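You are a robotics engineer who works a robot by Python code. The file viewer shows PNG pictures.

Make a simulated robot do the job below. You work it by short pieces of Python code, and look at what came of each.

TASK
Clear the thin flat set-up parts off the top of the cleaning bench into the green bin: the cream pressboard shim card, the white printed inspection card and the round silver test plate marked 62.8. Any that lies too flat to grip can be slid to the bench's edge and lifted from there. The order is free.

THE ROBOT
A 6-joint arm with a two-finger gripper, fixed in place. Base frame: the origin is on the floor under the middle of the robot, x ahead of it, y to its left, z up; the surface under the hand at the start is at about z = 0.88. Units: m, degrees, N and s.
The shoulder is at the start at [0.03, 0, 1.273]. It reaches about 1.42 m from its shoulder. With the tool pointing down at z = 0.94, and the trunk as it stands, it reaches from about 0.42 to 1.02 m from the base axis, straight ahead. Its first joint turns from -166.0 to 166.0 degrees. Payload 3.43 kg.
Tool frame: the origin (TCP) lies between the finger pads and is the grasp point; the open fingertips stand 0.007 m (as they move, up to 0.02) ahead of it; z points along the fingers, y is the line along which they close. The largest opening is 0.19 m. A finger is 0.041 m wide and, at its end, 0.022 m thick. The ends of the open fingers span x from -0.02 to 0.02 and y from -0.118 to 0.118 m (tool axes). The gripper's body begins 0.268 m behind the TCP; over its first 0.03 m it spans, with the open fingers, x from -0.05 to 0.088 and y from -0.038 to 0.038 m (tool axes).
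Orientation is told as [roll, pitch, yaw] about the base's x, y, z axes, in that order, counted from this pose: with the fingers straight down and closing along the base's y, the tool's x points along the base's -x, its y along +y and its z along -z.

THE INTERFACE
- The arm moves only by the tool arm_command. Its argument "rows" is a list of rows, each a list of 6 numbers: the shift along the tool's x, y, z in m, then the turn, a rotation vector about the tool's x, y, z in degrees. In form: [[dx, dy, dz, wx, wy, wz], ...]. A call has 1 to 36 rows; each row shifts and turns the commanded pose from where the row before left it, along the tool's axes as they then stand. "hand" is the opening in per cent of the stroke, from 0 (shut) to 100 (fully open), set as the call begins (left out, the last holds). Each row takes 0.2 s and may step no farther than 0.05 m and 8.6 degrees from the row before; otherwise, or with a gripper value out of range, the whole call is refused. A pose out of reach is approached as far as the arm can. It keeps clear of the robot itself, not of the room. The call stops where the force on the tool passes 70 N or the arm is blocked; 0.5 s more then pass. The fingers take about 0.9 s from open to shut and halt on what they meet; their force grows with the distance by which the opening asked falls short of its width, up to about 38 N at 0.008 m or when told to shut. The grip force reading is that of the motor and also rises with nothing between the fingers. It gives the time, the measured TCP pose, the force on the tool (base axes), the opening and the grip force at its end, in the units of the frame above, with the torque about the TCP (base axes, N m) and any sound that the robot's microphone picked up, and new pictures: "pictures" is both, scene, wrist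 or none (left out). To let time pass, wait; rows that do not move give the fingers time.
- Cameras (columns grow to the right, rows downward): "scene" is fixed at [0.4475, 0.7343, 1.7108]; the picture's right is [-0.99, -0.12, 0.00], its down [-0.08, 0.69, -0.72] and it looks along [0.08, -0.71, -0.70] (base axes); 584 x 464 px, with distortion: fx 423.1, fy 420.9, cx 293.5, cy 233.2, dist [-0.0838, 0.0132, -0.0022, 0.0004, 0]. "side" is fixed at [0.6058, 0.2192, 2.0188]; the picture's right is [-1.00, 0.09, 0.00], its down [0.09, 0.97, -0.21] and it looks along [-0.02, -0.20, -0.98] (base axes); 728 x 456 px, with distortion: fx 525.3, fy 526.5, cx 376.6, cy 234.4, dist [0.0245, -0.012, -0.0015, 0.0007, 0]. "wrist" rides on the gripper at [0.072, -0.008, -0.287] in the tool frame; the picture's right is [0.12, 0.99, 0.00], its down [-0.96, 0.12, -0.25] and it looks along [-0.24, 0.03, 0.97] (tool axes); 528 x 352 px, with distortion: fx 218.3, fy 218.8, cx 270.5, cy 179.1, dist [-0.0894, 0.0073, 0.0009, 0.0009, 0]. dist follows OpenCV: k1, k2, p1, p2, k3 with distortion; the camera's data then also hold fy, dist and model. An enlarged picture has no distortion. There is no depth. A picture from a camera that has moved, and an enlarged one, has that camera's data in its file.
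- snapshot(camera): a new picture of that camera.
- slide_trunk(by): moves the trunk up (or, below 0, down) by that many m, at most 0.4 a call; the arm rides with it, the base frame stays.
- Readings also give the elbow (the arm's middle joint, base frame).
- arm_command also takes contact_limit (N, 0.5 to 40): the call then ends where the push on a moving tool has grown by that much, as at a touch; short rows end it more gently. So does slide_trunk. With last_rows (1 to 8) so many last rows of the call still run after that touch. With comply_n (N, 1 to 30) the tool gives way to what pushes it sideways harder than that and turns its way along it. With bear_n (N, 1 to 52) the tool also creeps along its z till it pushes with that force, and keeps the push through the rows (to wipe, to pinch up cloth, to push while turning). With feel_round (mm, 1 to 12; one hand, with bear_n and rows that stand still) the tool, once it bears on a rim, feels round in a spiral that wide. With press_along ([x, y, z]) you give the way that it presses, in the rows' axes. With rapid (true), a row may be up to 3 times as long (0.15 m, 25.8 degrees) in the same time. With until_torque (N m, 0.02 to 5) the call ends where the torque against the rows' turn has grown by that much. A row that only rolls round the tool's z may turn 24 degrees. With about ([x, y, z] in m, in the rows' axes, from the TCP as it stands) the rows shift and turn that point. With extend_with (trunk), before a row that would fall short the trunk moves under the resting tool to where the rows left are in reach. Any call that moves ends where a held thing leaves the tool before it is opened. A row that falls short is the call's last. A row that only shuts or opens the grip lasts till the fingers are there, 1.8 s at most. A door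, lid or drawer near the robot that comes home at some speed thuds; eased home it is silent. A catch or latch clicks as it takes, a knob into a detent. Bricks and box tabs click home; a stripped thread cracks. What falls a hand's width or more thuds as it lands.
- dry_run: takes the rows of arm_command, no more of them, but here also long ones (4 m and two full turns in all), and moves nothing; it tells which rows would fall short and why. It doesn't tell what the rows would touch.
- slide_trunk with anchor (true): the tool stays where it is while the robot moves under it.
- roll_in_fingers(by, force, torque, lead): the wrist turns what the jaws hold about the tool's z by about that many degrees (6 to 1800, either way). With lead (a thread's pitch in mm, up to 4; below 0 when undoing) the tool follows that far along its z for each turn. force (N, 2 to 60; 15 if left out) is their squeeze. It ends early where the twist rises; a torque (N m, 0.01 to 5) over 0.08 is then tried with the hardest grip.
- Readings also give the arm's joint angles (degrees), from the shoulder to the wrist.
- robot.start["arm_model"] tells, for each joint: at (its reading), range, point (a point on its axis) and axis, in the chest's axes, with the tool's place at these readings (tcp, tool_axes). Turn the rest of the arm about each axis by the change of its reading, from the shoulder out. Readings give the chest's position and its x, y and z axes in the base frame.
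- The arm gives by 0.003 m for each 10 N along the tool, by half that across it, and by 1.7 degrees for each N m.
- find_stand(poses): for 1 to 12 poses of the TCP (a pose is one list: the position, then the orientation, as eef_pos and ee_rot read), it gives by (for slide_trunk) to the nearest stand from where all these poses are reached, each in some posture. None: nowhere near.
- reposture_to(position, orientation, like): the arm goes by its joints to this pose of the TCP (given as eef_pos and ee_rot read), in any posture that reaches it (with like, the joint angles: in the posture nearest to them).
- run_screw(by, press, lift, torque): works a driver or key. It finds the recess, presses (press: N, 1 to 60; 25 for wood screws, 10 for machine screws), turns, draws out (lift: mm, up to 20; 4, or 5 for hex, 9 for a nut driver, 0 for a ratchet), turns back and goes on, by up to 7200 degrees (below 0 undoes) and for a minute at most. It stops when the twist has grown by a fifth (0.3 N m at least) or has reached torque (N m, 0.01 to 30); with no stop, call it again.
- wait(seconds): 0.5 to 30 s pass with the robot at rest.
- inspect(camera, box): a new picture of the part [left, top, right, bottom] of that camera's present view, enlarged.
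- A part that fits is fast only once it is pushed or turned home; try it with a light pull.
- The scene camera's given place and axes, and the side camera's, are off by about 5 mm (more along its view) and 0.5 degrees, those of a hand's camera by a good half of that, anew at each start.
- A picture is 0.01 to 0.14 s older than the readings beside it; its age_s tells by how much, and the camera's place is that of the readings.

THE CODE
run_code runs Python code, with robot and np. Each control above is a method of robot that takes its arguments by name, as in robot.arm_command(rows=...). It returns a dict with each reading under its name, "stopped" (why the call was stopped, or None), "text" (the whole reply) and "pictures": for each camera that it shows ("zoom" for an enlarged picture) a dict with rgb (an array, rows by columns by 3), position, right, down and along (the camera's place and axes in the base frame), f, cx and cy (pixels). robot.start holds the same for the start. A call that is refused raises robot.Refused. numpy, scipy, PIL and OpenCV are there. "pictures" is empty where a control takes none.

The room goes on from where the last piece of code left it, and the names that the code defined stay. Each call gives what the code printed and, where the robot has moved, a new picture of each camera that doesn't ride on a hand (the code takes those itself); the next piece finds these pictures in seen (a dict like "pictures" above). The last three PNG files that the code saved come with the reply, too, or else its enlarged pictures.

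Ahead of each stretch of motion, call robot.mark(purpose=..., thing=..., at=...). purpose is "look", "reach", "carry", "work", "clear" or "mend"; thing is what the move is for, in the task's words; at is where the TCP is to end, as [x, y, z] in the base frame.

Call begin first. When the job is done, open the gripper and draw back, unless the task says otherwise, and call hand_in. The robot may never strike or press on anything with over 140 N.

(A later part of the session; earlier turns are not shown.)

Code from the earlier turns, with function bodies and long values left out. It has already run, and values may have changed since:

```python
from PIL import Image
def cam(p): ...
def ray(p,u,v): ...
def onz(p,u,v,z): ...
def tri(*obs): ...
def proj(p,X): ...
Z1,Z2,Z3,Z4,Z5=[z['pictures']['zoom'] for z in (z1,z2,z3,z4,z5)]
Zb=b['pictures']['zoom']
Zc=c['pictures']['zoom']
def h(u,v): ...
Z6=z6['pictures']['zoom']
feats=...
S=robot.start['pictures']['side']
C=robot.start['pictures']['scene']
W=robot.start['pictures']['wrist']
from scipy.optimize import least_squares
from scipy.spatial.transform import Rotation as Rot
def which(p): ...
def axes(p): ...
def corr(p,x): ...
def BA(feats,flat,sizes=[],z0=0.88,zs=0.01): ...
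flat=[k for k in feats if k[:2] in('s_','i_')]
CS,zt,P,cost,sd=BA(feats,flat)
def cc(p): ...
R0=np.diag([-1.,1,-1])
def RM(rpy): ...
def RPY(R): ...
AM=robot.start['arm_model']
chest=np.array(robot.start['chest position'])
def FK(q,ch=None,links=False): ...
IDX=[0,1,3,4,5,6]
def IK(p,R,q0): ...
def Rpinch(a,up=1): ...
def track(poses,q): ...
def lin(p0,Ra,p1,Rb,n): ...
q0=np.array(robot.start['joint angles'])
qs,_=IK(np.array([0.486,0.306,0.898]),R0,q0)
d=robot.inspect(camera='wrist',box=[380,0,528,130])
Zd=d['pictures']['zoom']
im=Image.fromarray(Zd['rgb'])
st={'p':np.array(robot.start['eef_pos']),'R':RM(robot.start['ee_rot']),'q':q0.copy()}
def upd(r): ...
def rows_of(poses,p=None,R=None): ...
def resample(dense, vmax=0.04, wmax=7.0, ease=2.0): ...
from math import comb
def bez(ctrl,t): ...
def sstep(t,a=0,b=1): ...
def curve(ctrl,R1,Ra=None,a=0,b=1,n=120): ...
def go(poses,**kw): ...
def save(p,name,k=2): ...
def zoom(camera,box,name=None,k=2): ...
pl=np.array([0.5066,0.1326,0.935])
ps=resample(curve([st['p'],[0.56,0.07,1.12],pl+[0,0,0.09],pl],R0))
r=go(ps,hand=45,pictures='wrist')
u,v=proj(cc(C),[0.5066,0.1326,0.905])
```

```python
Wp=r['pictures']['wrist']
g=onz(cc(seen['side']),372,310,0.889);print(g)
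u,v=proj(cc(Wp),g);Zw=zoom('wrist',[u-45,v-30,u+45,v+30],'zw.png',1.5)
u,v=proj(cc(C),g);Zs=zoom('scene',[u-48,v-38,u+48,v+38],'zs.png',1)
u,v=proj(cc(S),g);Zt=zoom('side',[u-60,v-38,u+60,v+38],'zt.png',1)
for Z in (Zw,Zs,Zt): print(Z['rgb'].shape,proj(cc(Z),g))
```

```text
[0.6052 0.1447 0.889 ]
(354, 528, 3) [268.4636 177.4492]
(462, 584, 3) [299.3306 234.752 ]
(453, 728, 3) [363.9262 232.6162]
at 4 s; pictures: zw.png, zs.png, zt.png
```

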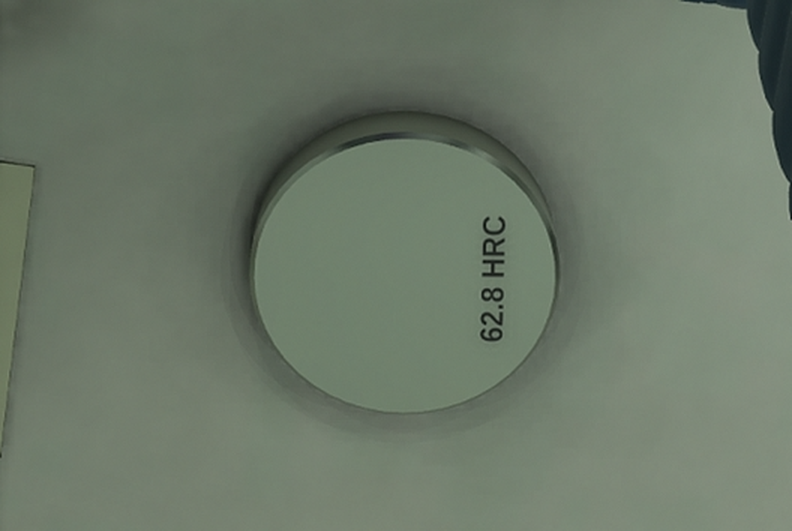

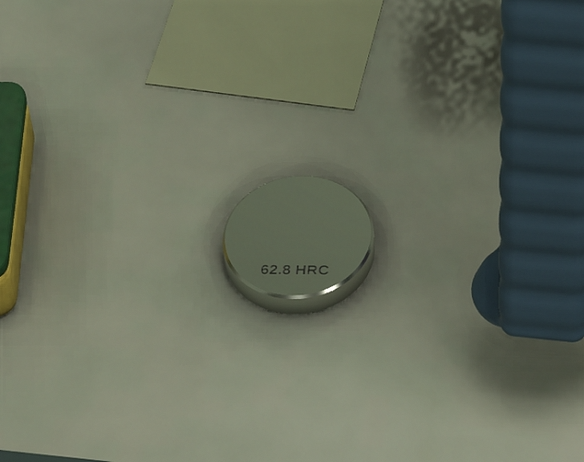

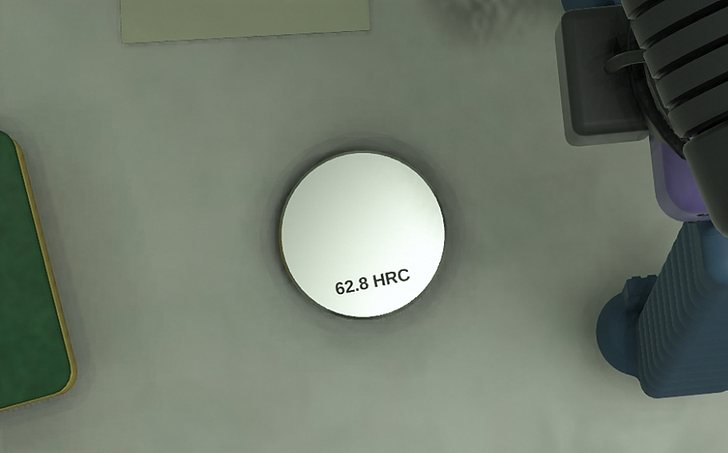

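```python
X,e=tri((cc(Zw),270,183.3),(cc(Zs),298,235.5),(cc(Zt),362.5,235));print(X,e,onz(cc(Zw),270,183.3,0.889))
pl=np.array([X[0],X[1],0.915])
robot.mark(purpose='reach',thing='round silver test plate marked 62.8',at=[float(X[0]),float(X[1]),0.897])
ps=resample(curve([st['p'],[pl[0]-0.01,pl[1],0.942],pl+[0,0,0.025],pl],R0),vmax=0.03)
r=go(ps,pictures='wrist')
u,v=proj(cc(r['pictures']['wrist']),X)
Zw=zoom('wrist',[u-60,v-40,u+60,v+40],'zw.png',1.5);print(proj(cc(Zw),X)*1.5)
```

```text
[0.6059 0.1455 0.8901] [0.0005917188442953172, 0.0004915250466207235, 0.000111736240411] [0.607  0.1453 0.889 ]
{'stopped': None, 'clock': 5.5, 'eef_pos': [0.6079, 0.145, 0.9137], 'ee_rot': [-0.2, 0.1, -0.1], 'wrist_force': [0.6, -0.5, 0.1], 'torque': [0.0, -0.03, -0.01], 'finger_gap': 0.086, 'grasp_force': 0.1, 'joint angles': [-14.3, 36.6, 0.0, 119.0, -0.3, 24.5, 14.7], 'chest position': [0.002, 0.0002, 1.2716]}
[400.1617 266.7593]
at 5 s; pictures: scene, side, zw.png
```

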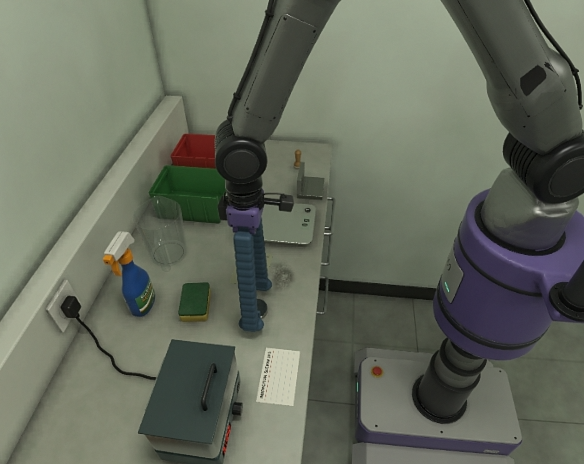

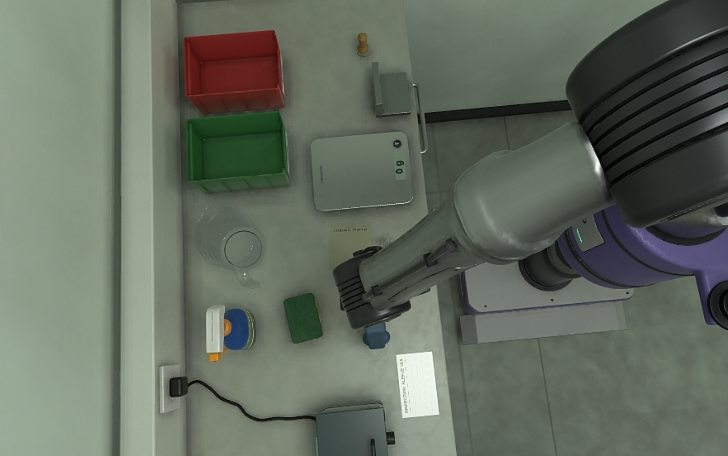

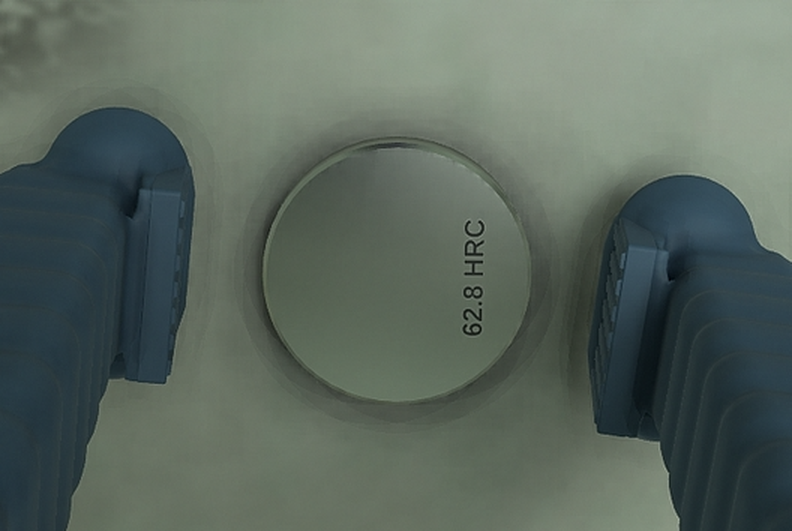

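```python
def go(poses,**kw):
    r=upd(robot.arm_command(rows=rows_of(poses,st['pc'],st['Rc']),**kw))
    if r['stopped']: st['pc'],st['Rc']=st['p'].copy(),st['R'].copy()
    else: st['pc'],st['Rc']=poses[-1][0].copy(),poses[-1][1].copy()
    return r
st['pc']=np.array([0.6064,0.146,0.9128]);st['Rc']=R0.copy()
zs=[0.908,0.904,0.901,0.899,0.8975,0.896,0.8945,0.893,0.8915,0.890,0.8885,0.887]
r=go([(np.array([0.6055,0.146,z]),R0) for z in zs],contact_limit=3)
print(r['text'])
u,v=proj(cc(C),X)
Zs=zoom('scene',[u-48,v-38,u+48,v+38],'zs.png',1.5)
```

```text
{'stopped': "stopped in row 8: the force on the tool changed by as much as was asked; the commanded pose now lies on the row's line, as far along as the tool got", 'clock': 7.5, 'eef_pos': [0.6055, 0.1458, 0.8991], 'ee_rot': [-0.1, 0.0, -0.1], 'wrist_force': [0.7, -0.4, 0.5], 'torque': [0.03, 0.02, -0.02], 'finger_gap': 0.086, 'grasp_force': 0.0, 'joint angles': [-14.3, 37.9, 0.0, 119.5, -0.3, 22.6, 14.7], 'chest position': [0.0019, 0.0002, 1.2716]}
clock: 7.5
eef_pos: [0.6055, 0.1458, 0.8991]
ee_rot: [-0.1, 0.0, -0.1]
wrist_force: [0.7, -0.4, 0.5]
torque: [0.03, 0.02, -0.02]
finger_gap: 0.086
grasp_force: 0.0
joint angles: [-14.3, 37.9, 0.0, 119.5, -0.3, 22.6, 14.7]
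elbow: [0.4019, 0.0936, 1.695]
joints allow a turn about the tool's z of: [160.0, -180.0]
trunk travel left (down, up): [-0.25, 0.19]
chest position: [0.0019, 0.0002, 1.2716]
chest axes: [[1.0, -0.0001, -0.0008], [0.0001, 1.0, 0.0], [0.0008, 0.0, 1.0]]
stopped in row 8: the force on the tool changed by as much as was asked; the commanded pose now lies on the row's line, as far along as the tool got
at 8 s; pictures: scene, side, zs.png
```

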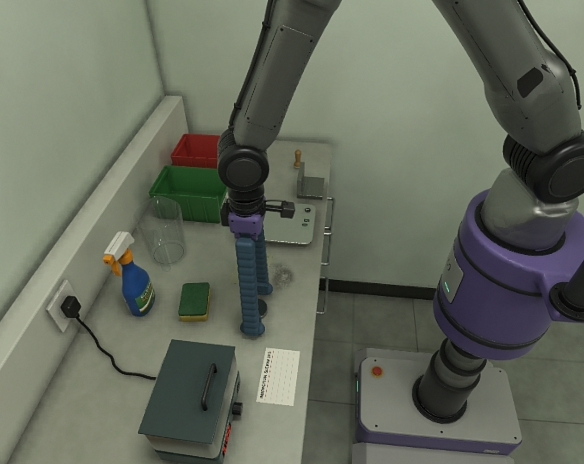

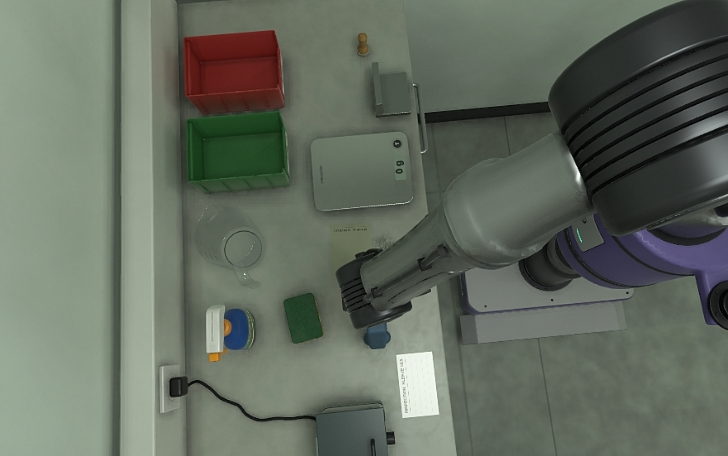

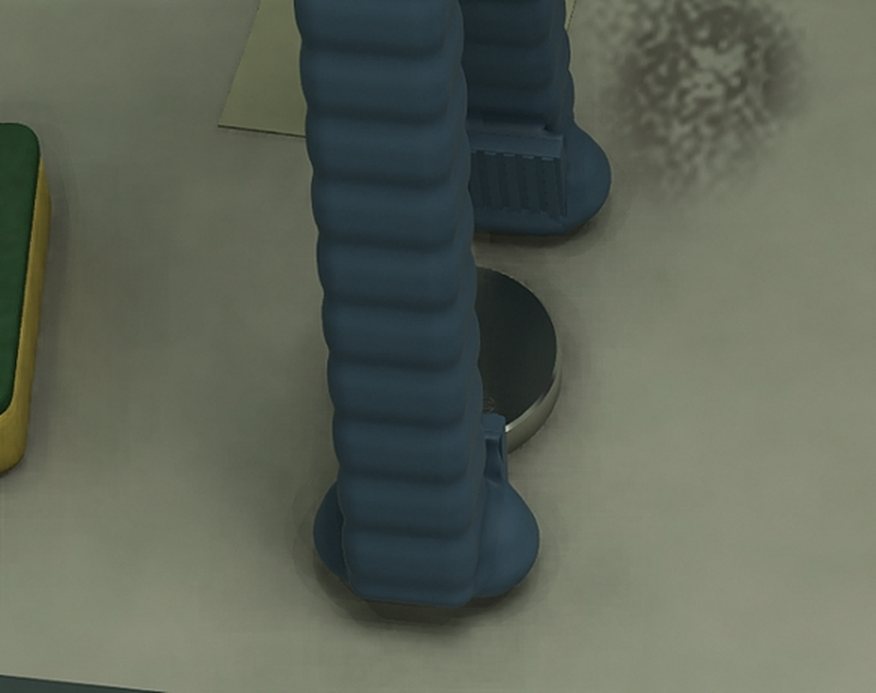

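```python
p=np.array([0.6055,0.1458,0.9000])
r=go([(p,R0)]*4,hand=0,pictures='wrist')
u,v=proj(cc(r['pictures']['wrist']),X)
Zw=zoom('wrist',[u-60,v-40,u+60,v+40],'zw.png',1.5)
u,v=proj(cc(C),X)
Zs=zoom('scene',[u-48,v-38,u+48,v+38],'zs.png',1.5)
```

```text
{'stopped': None, 'clock': 8.8, 'eef_pos': [0.6043, 0.1468, 0.8995], 'ee_rot': [-0.1, 0.1, -0.1], 'wrist_force': [-0.3, 0.1, 3.3], 'torque': [0.01, -0.02, -0.02], 'finger_gap': 0.0576, 'grasp_force': 37.9, 'joint angles': [-14.3, 37.8, 0.0, 119.5, -0.1, 22.8, 14.5], 'chest position': [0.0018, 0.0003, 1.2716]}
  ! mean force: [-0.35, 0.86, 3.41]
at 9 s; pictures: scene, side, zw.png, zs.png
```

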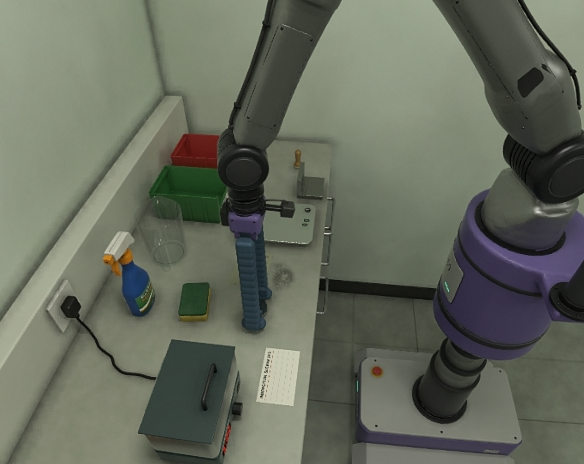

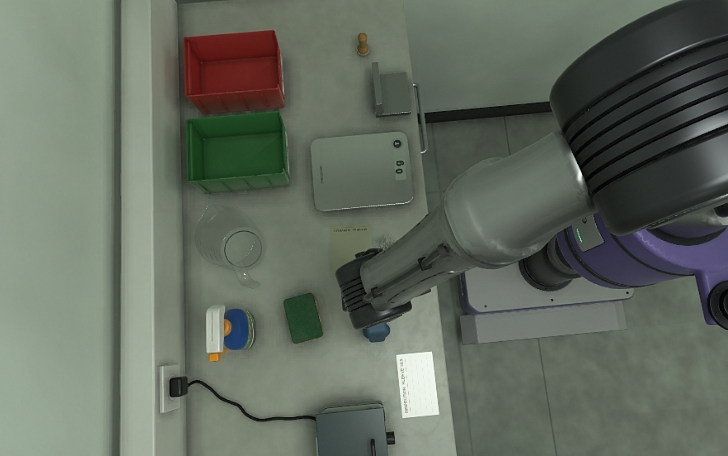

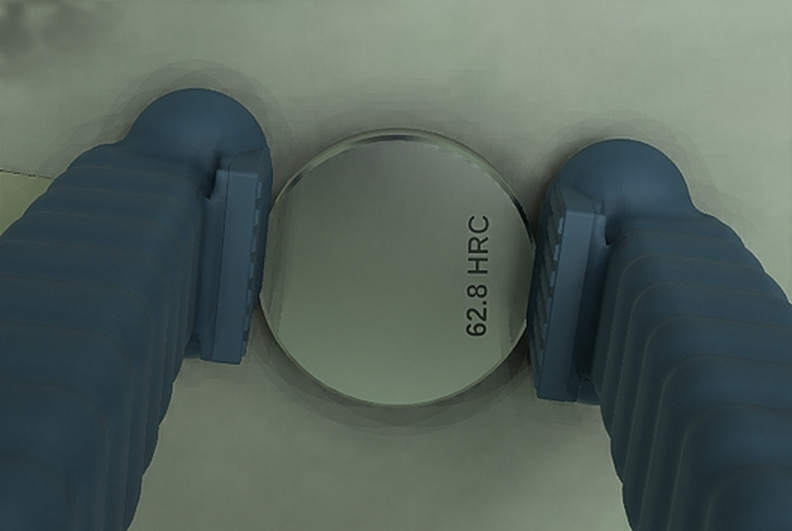

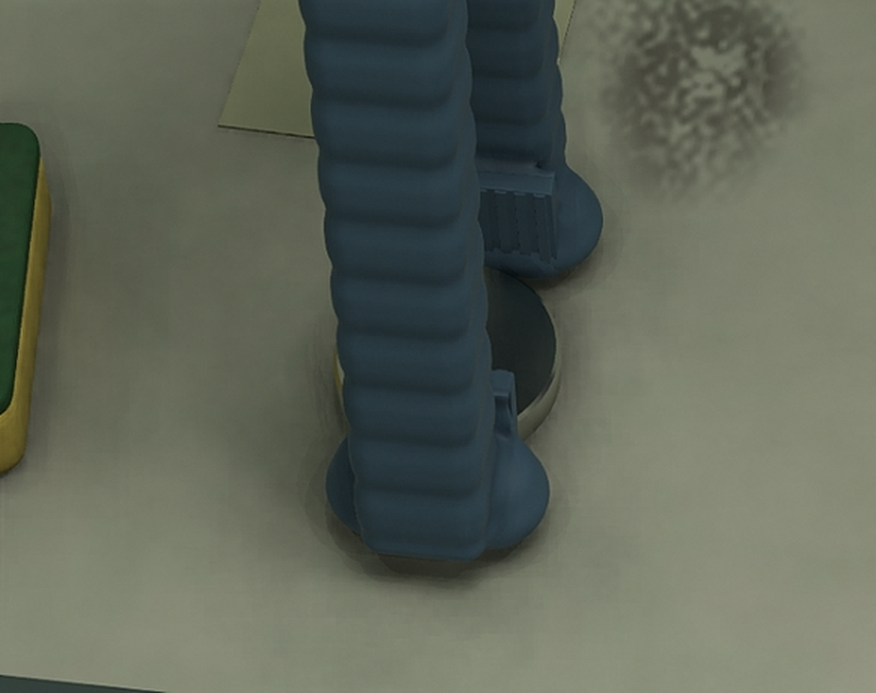

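```python
Rm90=RM([0,0,-90])
binc=np.array([0.858,-0.216,0.0])
robot.mark(purpose='carry',thing='round silver test plate marked 62.8',at=[0.858,-0.216,0.904])
p=st['pc'].copy()
r=go([(p+[0,0,z],R0) for z in (0.004,0.014,0.028,0.04)])
if r['stopped'] is None and r['finger_gap']>0.05 and r['wrist_force'][2]<-1:
    p=st['pc'].copy()
    d=curve([p,p+[0,-0.02,0.12],[0.66,-0.12,1.10],[0.80,-0.216,1.14],binc+[0,0,1.12],binc+[0,0,1.01]],Rm90,Ra=R0,a=0.05,b=0.85)
    ps=resample(d,vmax=0.04,wmax=7,ease=2.5);print(len(ps))
    r=go(ps,pictures='wrist');save(r['pictures']['wrist'],'w.png')
    Zs=zoom('scene',[130,130,260,240],'zs.png',1.5)
```

```text
{'stopped': None, 'clock': 10.1, 'eef_pos': [0.6036, 0.1447, 0.938], 'ee_rot': [-0.1, 0.2, 0.0], 'wrist_force': [-0.2, 0.4, -2.7], 'torque': [-0.03, 0.01, -0.01], 'finger_gap': 0.0576, 'grasp_force': 37.6, 'joint angles': [-14.3, 34.3, 0.0, 118.8, -0.1, 27.0, 14.4], 'chest position': [0.0021, 0.0003, 1.2716]}
20
{'stopped': None, 'clock': 14.5, 'eef_pos': [0.8581, -0.217, 1.0088], 'ee_rot': [0.0, 0.1, -90.1], 'wrist_force': [-0.2, 0.2, -2.4], 'torque': [0.01, 0.06, -0.01], 'finger_gap': 0.0576, 'grasp_force': 38.2, 'joint angles': [14.7, 49.4, 0.0, 71.6, 0.2, 58.9, 75.2], 'chest position': [0.0016, -0.0004, 1.2714]}
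at 15 s; pictures: scene, side, w.png, zs.png
```

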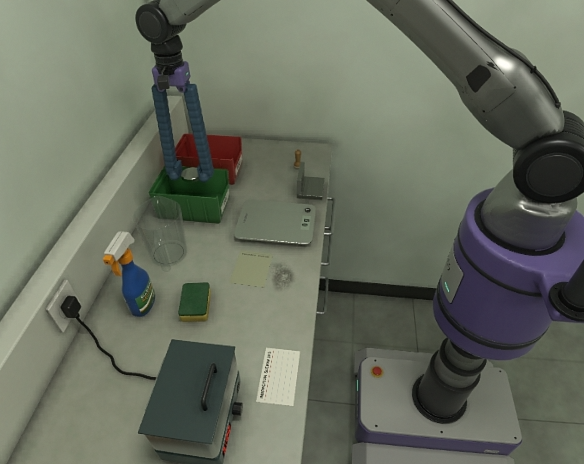

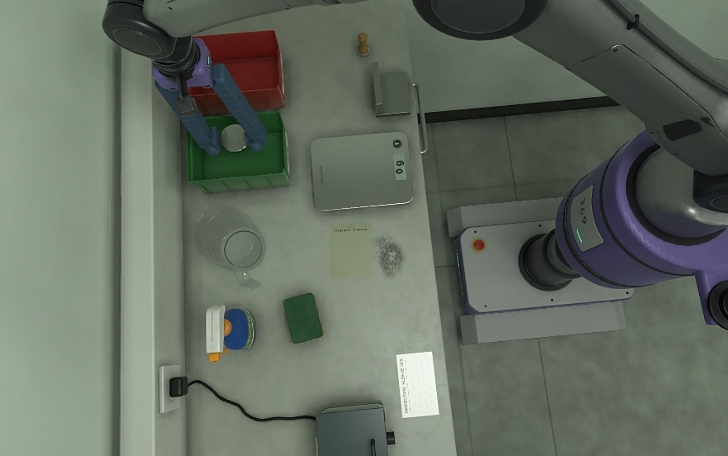

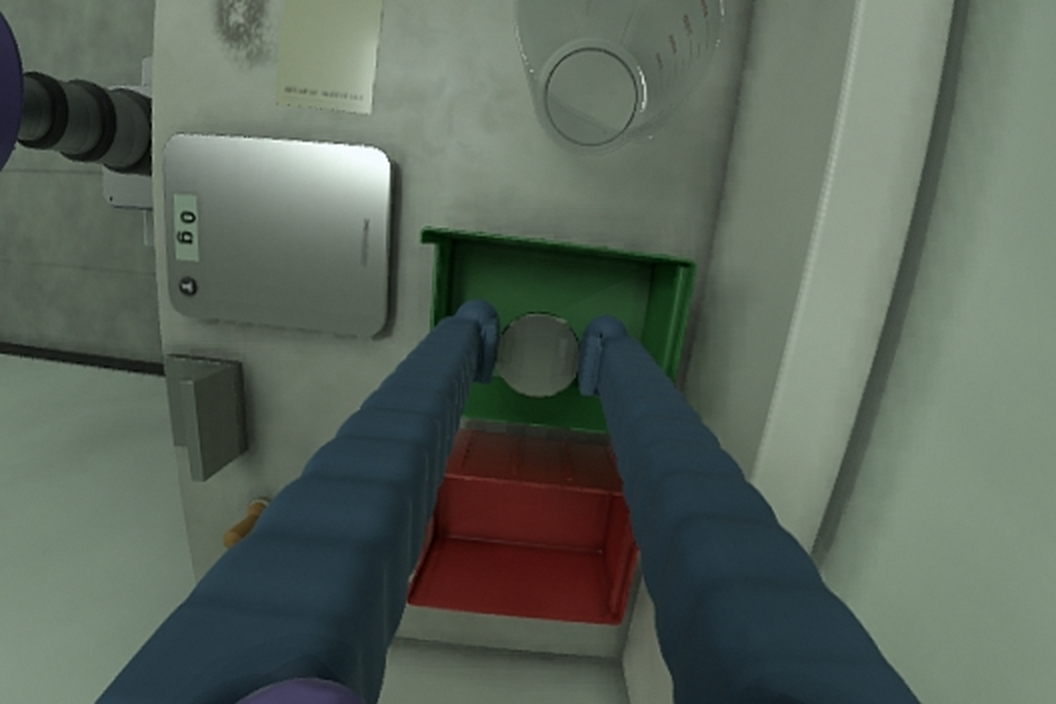

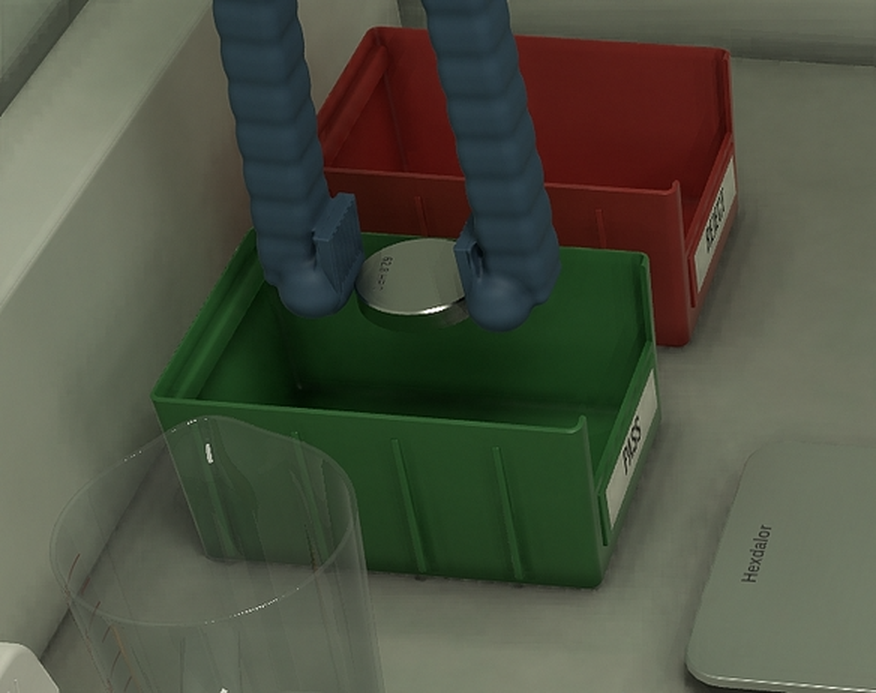

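```python
p=st['pc'].copy()
r=go(resample(curve([p,binc+[0,0,0.92]],Rm90,Ra=Rm90),vmax=0.03,ease=1.5))
if r['stopped'] is None:
    r=go([(binc+[0,0,z],Rm90) for z in np.arange(0.917,0.893,-0.002)],contact_limit=4,pictures='wrist')
    Zw=zoom('wrist',[180,100,360,220],'zw.png',1.5)
```

```text
{'stopped': None, 'clock': 16.0, 'eef_pos': [0.8581, -0.2164, 0.9192], 'ee_rot': [0.0, 0.1, -90.0], 'wrist_force': [0.0, 0.5, -2.5], 'torque': [0.0, -0.02, -0.02], 'finger_gap': 0.0576, 'grasp_force': 37.5, 'joint angles': [14.7, 54.3, 0.0, 74.2, 0.2, 51.4, 75.2], 'chest position': [0.0016, -0.0005, 1.2714]}
{'stopped': "stopped in row 10: the force on the tool changed by as much as was asked; the commanded pose now lies on the row's line, as far along as the tool got", 'clock': 18.4, 'eef_pos': [0.8557, -0.2167, 0.9028], 'ee_rot': [0.0, 0.1, -90.0], 'wrist_force': [0.2, 0.8, -3.0], 'torque': [0.01, 0.01, -0.01], 'finger_gap': 0.0576, 'grasp_force': 37.5, 'joint angles': [14.7, 55.3, 0.0, 74.3, 0.2, 50.4, 75.2], 'chest position': [0.0016, -0.0005, 1.2714]}
at 18 s; pictures: scene, side, zw.png
```

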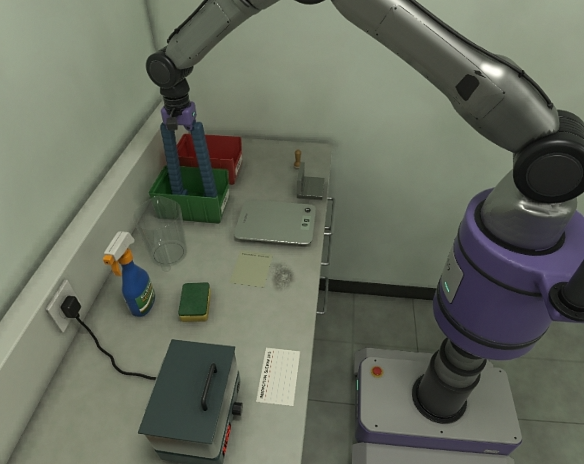

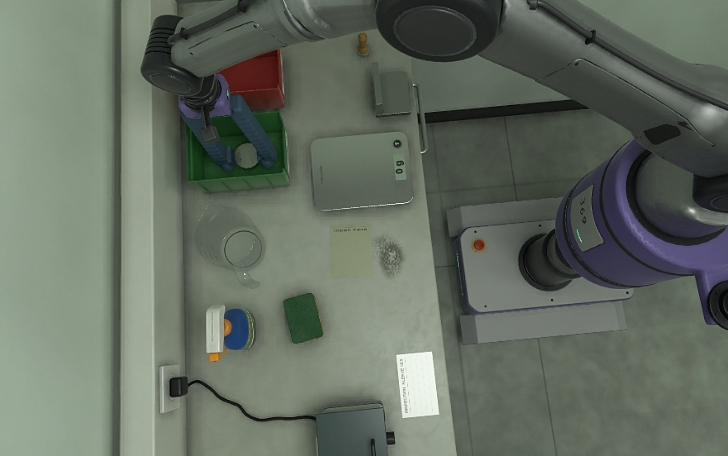

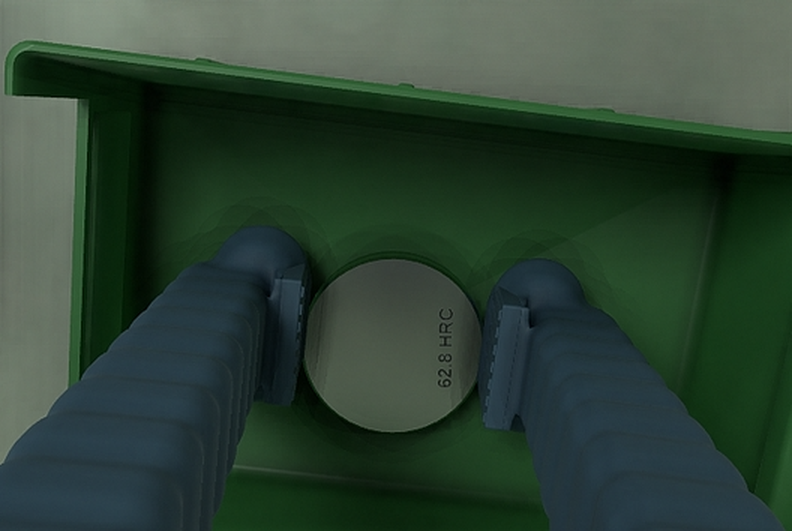

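```python
p=st['pc'].copy()
robot.mark(purpose='clear',thing='round silver test plate marked 62.8',at=[float(p[0]),float(p[1]),0.96])
r=go([(p,Rm90)]*2+[(p+[0,0,z],Rm90) for z in (0.004,0.016,0.036,0.057)],hand=39)
Za=zoom('side',[300,330,480,456],'za.png',1.5)
Zb2=zoom('scene',[120,320,330,464],'zb.png',1.5)
Zc2=zoom('side',[170,95,320,205],'zc.png',1)
```

```text
{'stopped': None, 'clock': 19.9, 'eef_pos': [0.8569, -0.2152, 0.9605], 'ee_rot': [0.0, 0.1, -90.0], 'wrist_force': [-0.3, 0.2, 0.4], 'torque': [0.03, 0.03, -0.02], 'finger_gap': 0.0745, 'grasp_force': 0.0, 'joint angles': [14.7, 52.0, 0.0, 73.2, 0.2, 54.8, 75.3], 'chest position': [0.0013, -0.0003, 1.2714]}
at 20 s; pictures: scene, side, za.png, zb.png, zc.png
```

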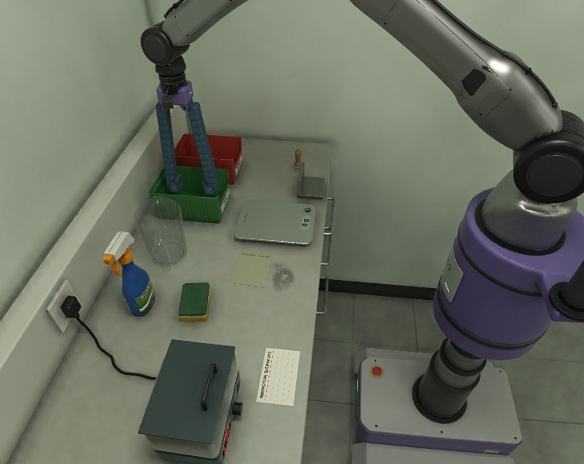

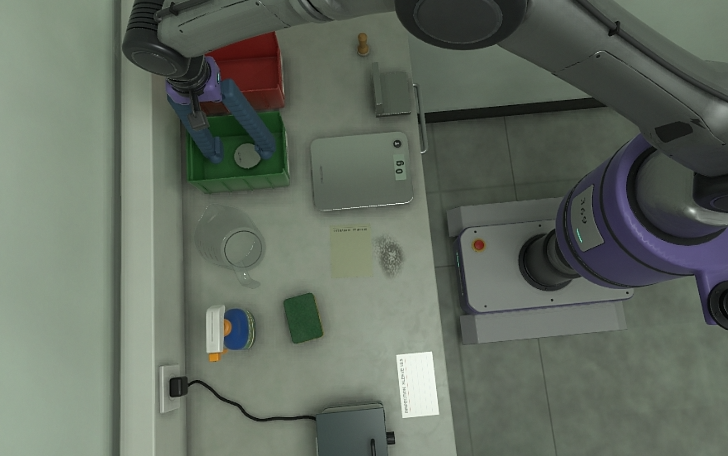

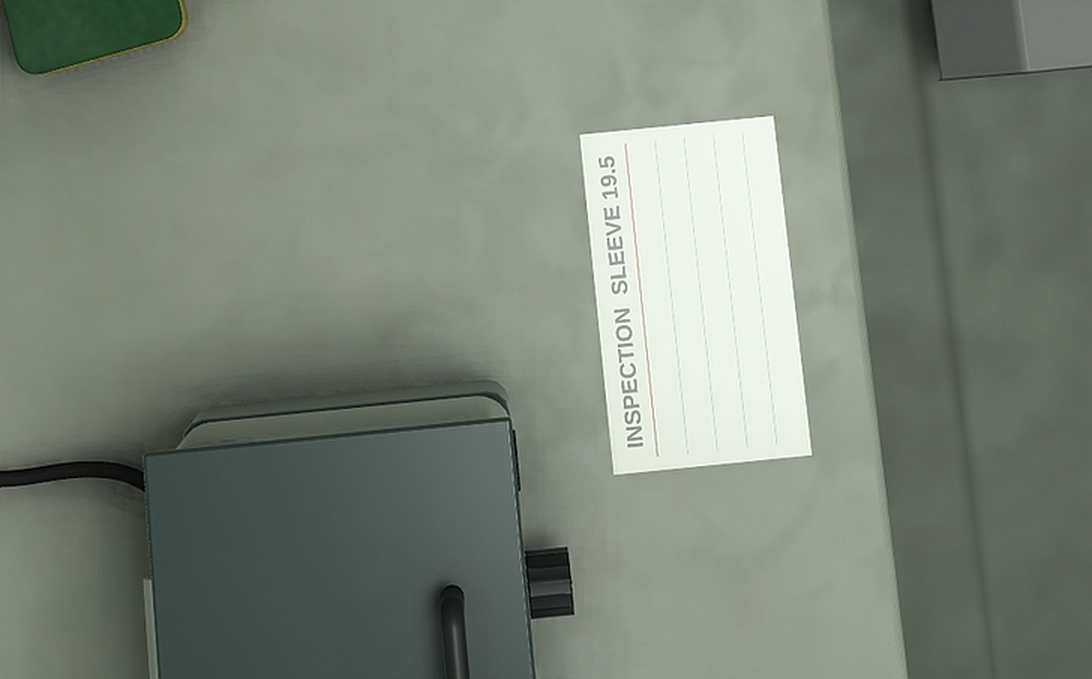

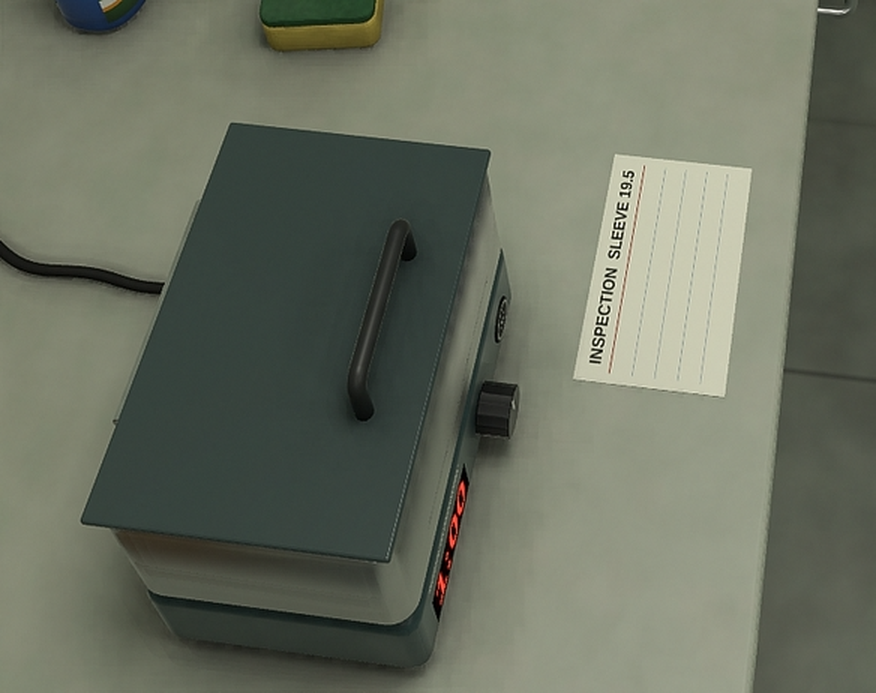

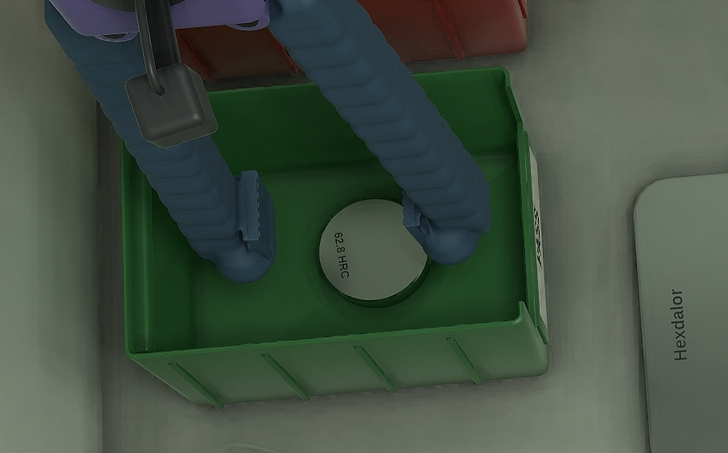

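```python
CS,zt,P,cost,sd=BA(feats,flat,z0=0.8803,zs=0.0005);print(zt,cost)
for k in P: print(k,P[k])
for p,uv in [(Z2,(441,0)),(Z2,(494,452)),(Z4,(402,0)),(Z4,(360,461)),(Zb,h(320,68)),(Zb,h(820,135))]:
    print(which(p),onz(cc(p),*uv,zt))
print('cleaner lid',tri((cc(Za),509/1.5,418/1.5),(cc(Zb2),490/1.5,151/1.5)),tri((cc(Za),145/1.5,455/1.5),(cc(Zb2),231/1.5,124/1.5)))
print('card now',[onz(cc(Za),u/1.5,v/1.5,zt) for u,v in [(580,135),(773,116),(812,456),(614,474)]])
tp=np.array([0.541,0.306,0.915])
robot.mark(purpose='reach',thing='white printed inspection card',at=[0.541,0.306,0.900])
p=st['pc'].copy()
d=curve([p,p+[0,0,0.17],[0.68,-0.18,1.10],[0.56,0.10,1.04],tp+[0,0,0.11],tp],Rm90,Ra=Rm90)
print(np.array([x[0] for x in d[::8]]))
```

```text
0.8802779161571007 6.557951420946568
s_far_r [ 0.6818 -0.0504  0.8802]
s_near_r [ 0.591  -0.0468  0.8803]
s_near_l [0.5959 0.0707 0.8803]
s_far_l [0.6864 0.0668 0.8803]
i_far_r [0.563  0.242  0.8803]
i_near_r [0.4871 0.2421 0.8803]
i_near_l [0.4872 0.3691 0.8803]
i_far_l [0.5633 0.369  0.8802]
plate [0.5067 0.1325 0.8914]
bin_far_r [ 0.9586 -0.284   0.9786]
bin_far_l [ 0.9586 -0.1477  0.979 ]
side [0.4606 0.2    0.8803]
side [0.461  0.4019 0.8803]
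scene [0.4591 0.1826 0.8803]
scene [0.4588 0.4156 0.8803]
wrist [0.4607 0.0534 0.8803]
wrist [0.461  0.306  0.8803]
cleaner lid (array([0.6011, 0.3291, 1.019 ]), [0.00019362994941757758, 0.00019362994941750806]) (array([0.7238, 0.3293, 1.0194]), [0.00014321436031179116, 0.0001432143603118244])
card now [array([0.5629, 0.2422, 0.8803]), array([0.4872, 0.2422, 0.8803]), array([0.4872, 0.3693, 0.8803]), array([0.563 , 0.3686, 0.8803])]
[[ 0.8557 -0.2167  0.9598]
 [ 0.8484 -0.2145  1.0084]
 [ 0.8293 -0.2059  1.0419]
 [ 0.8017 -0.1889  1.0631]
 [ 0.7689 -0.1627  1.0742]
 [ 0.7334 -0.1272  1.0776]
 [ 0.6977 -0.0832  1.0751]
 [ 0.6635 -0.0322  1.0681]
 [ 0.6323  0.0236  1.0579]
 [ 0.6051  0.0817  1.0453]
 [ 0.5827  0.1392  1.0305]
 [ 0.5654  0.193   1.0137]
 [ 0.5531  0.2397  0.9945]
 [ 0.5455  0.2761  0.9718]
 [ 0.5418  0.2992  0.9443]]
at 20 s; pictures: none, as the robot has not moved
```

```python
ps=resample(d,vmax=0.045,ease=2.5);print(len(ps))
r=go(ps,hand=0,pictures='wrist');save(r['pictures']['wrist'],'w.png')
Zs=zoom('scene',[230,330,350,430],'zs.png',1.5)
```

```text
20
{'stopped': None, 'clock': 24.3, 'eef_pos': [0.5433, 0.3065, 0.9148], 'ee_rot': [-0.1, 0.0, -90.1], 'wrist_force': [-0.8, 0.0, -0.1], 'torque': [0.0, -0.06, 0.01], 'finger_gap': 0.0001, 'grasp_force': 34.5, 'joint angles': [-30.9, 36.7, 0.0, 118.6, 0.0, 24.8, 121.0], 'chest position': [0.0016, -0.0005, 1.2722]}
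at 24 s; pictures: scene, side, w.png, zs.png
```

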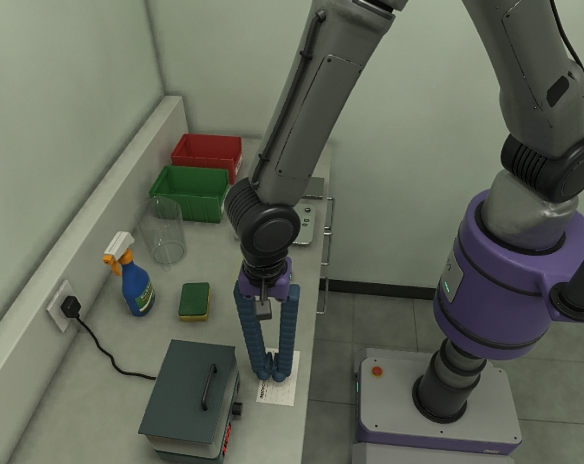

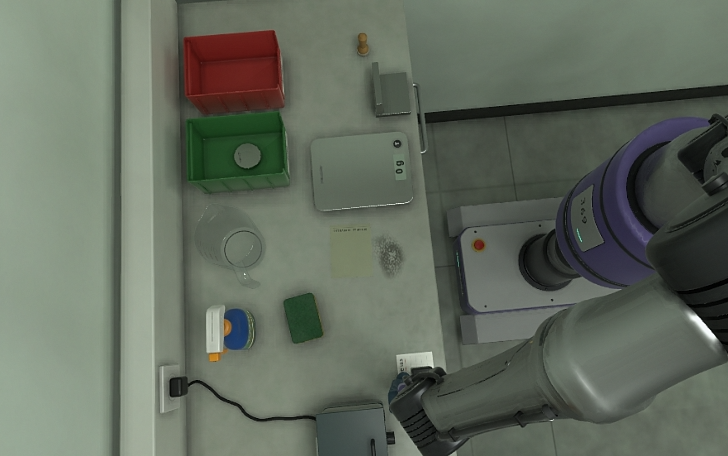

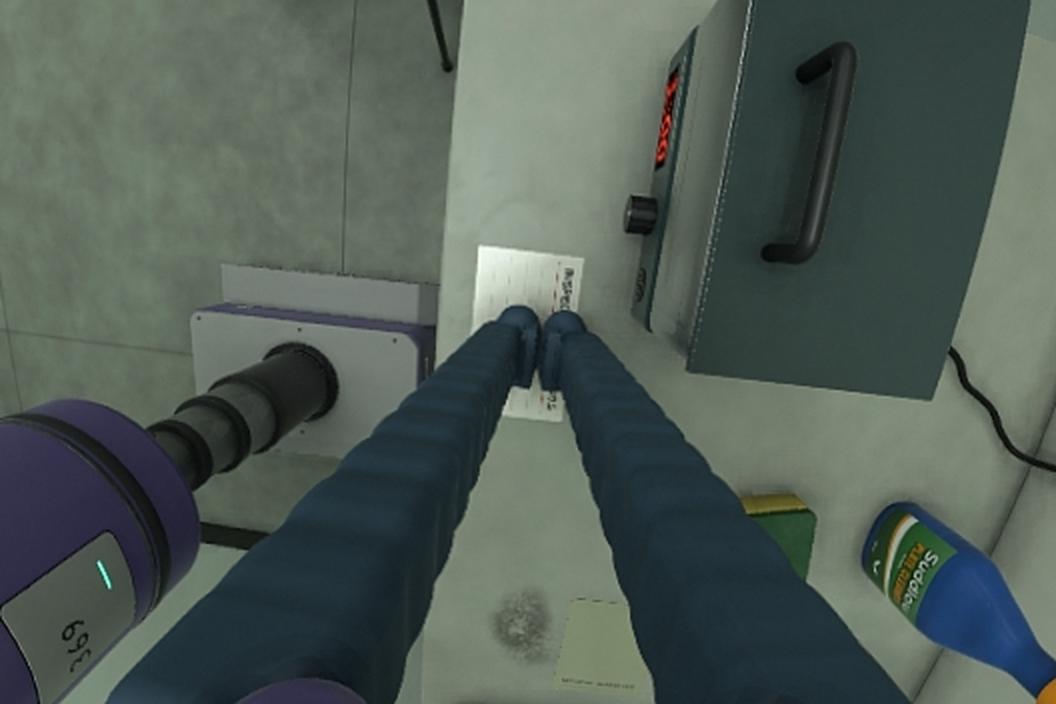

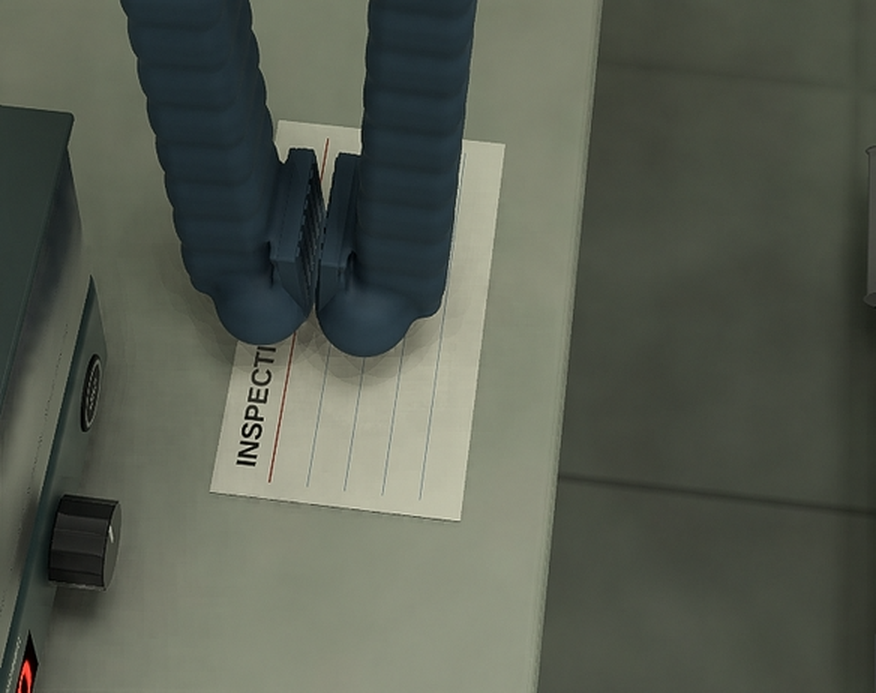

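```python
r=go([(np.array([0.540,0.306,z]),Rm90) for z in [0.910,0.906,0.9035,0.902,0.9005,0.899,0.8975,0.896,0.8945]],contact_limit=3)
robot.mark(purpose='work',thing='white printed inspection card',at=[0.482,0.306,0.900])
p=st['pc'].copy()
ps=[(p,Rm90)]*3+[(p+[-x,0,0],Rm90) for x in (0.002,0.007,0.014,0.021,0.027,0.030)]
r=go(ps,bear_n=5,pictures='wrist');print(r['text'])
Zs=zoom('scene',[245,330,365,430],'zs.png',1.5)
Zw=zoom('wrist',[190,100,340,230],'zw.png',1.5)
```

```text
{'stopped': "stopped in row 7: the force on the tool changed by as much as was asked; the commanded pose now lies on the row's line, as far along as the tool got", 'clock': 26.2, 'eef_pos': [0.5432, 0.3078, 0.8995], 'ee_rot': [0.0, 0.1, -90.0], 'wrist_force': [0.3, 0.8, 3.3], 'torque': [-0.01, -0.04, 0.02], 'finger_gap': 0.0001, 'grasp_force': 32.4, 'joint angles': [-31.0, 37.9, 0.0, 119.0, 0.2, 23.0, 120.9], 'chest position': [0.0015, -0.0006, 1.2722]}
{'stopped': None, 'clock': 28.5, 'eef_pos': [0.5124, 0.3065, 0.9007], 'ee_rot': [0.0, 0.1, -90.0], 'wrist_force': [0.6, -0.1, 5.4], 'torque': [-0.02, 0.07, 0.02], 'finger_gap': 0.0001, 'grasp_force': 31.3, 'joint angles': [-32.5, 36.6, 0.0, 122.7, 0.2, 20.6, 122.3], 'chest position': [0.0014, -0.0007, 1.2722]}
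clock: 28.5
eef_pos: [0.5124, 0.3065, 0.9007]
ee_rot: [0.0, 0.1, -90.0]
wrist_force: [0.6, -0.1, 5.4]
torque: [-0.02, 0.07, 0.02]
finger_gap: 0.0001
grasp_force: 31.3
joint angles: [-32.5, 36.6, 0.0, 122.7, 0.2, 20.6, 122.3]
elbow: [0.3477, 0.2031, 1.7039]
joints allow a turn about the tool's z of: [50.0, -290.0]
trunk travel left (down, up): [-0.25, 0.19]
chest position: [0.0014, -0.0007, 1.2722]
chest axes: [[1.0, 0.0, -0.0006], [0.0, 1.0, 0.0001], [0.0006, -0.0001, 1.0]]
at 28 s; pictures: scene, side, zs.png, zw.png
```

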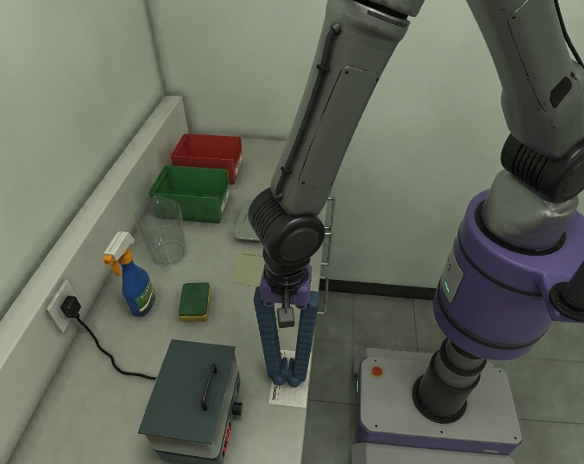

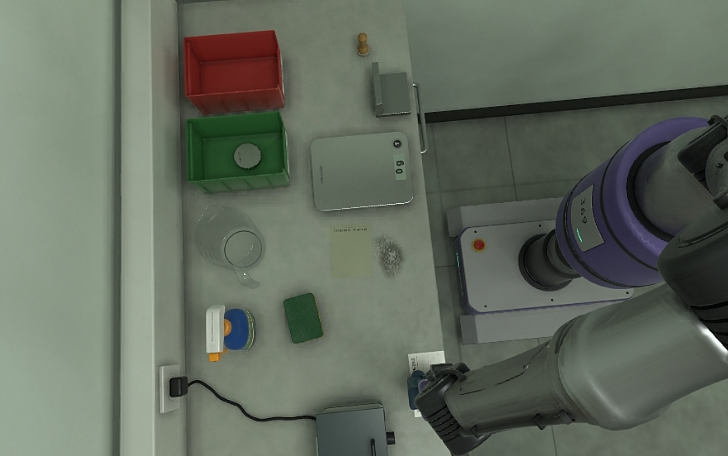

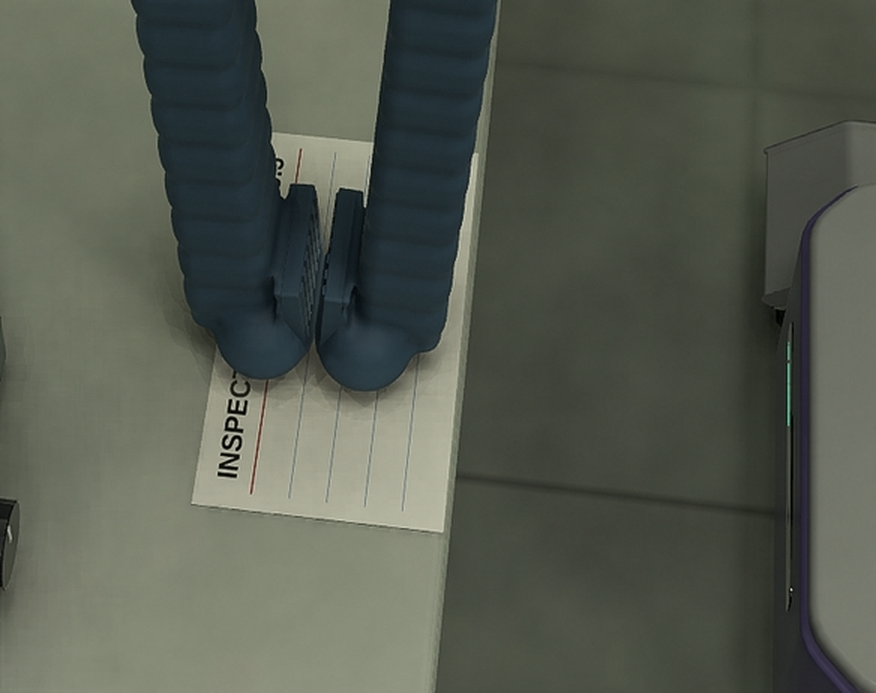

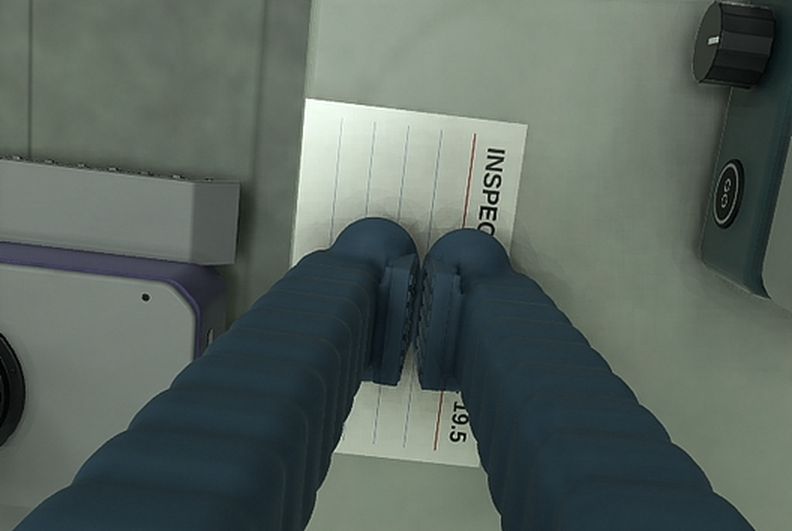

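```python
print('scene',[onz(cc(Zs),u/1.5,v/1.5,zt) for u,v in [(191,504),(443,532),(502,0),(437,692)]])
print('wrist',[onz(cc(Zw),u/1.5,v/1.5,zt) for u,v in [(306,98),(528,124),(478,466),(311,0)]])
st['pc'][2]=st['p'][2]
p=st['pc'].copy()
ps=[(p+[-x,0,0],Rm90) for x in (0.002,0.007,0.014,0.021,0.026,0.0285)]
r=go(ps,bear_n=5,pictures='wrist')
Zs=zoom('scene',[245,330,365,430],'zs.png',1.5)
Zw=zoom('wrist',[190,100,340,230],'zw.png',1.5)
```

```text
scene [array([0.5379, 0.3701, 0.8803]), array([0.4617, 0.3698, 0.8803]), array([0.4588, 0.1826, 0.8803]), array([0.4591, 0.4159, 0.8803])]
wrist [array([0.4668, 0.3736, 0.8803]), array([0.5429, 0.3739, 0.8803]), array([0.5427, 0.2473, 0.8803]), array([0.4657, 0.405 , 0.8803])]
{'stopped': None, 'clock': 30.1, 'eef_pos': [0.4839, 0.3075, 0.9004], 'ee_rot': [0.1, 0.0, -90.1], 'wrist_force': [1.1, -0.5, 3.8], 'torque': [-0.02, -0.02, -0.02], 'finger_gap': 0.0001, 'grasp_force': 32.0, 'joint angles': [-34.1, 35.5, 0.0, 126.1, 0.0, 18.3, 124.2], 'chest position': [0.0013, -0.0005, 1.2722]}
at 30 s; pictures: scene, side, zs.png, zw.png
```

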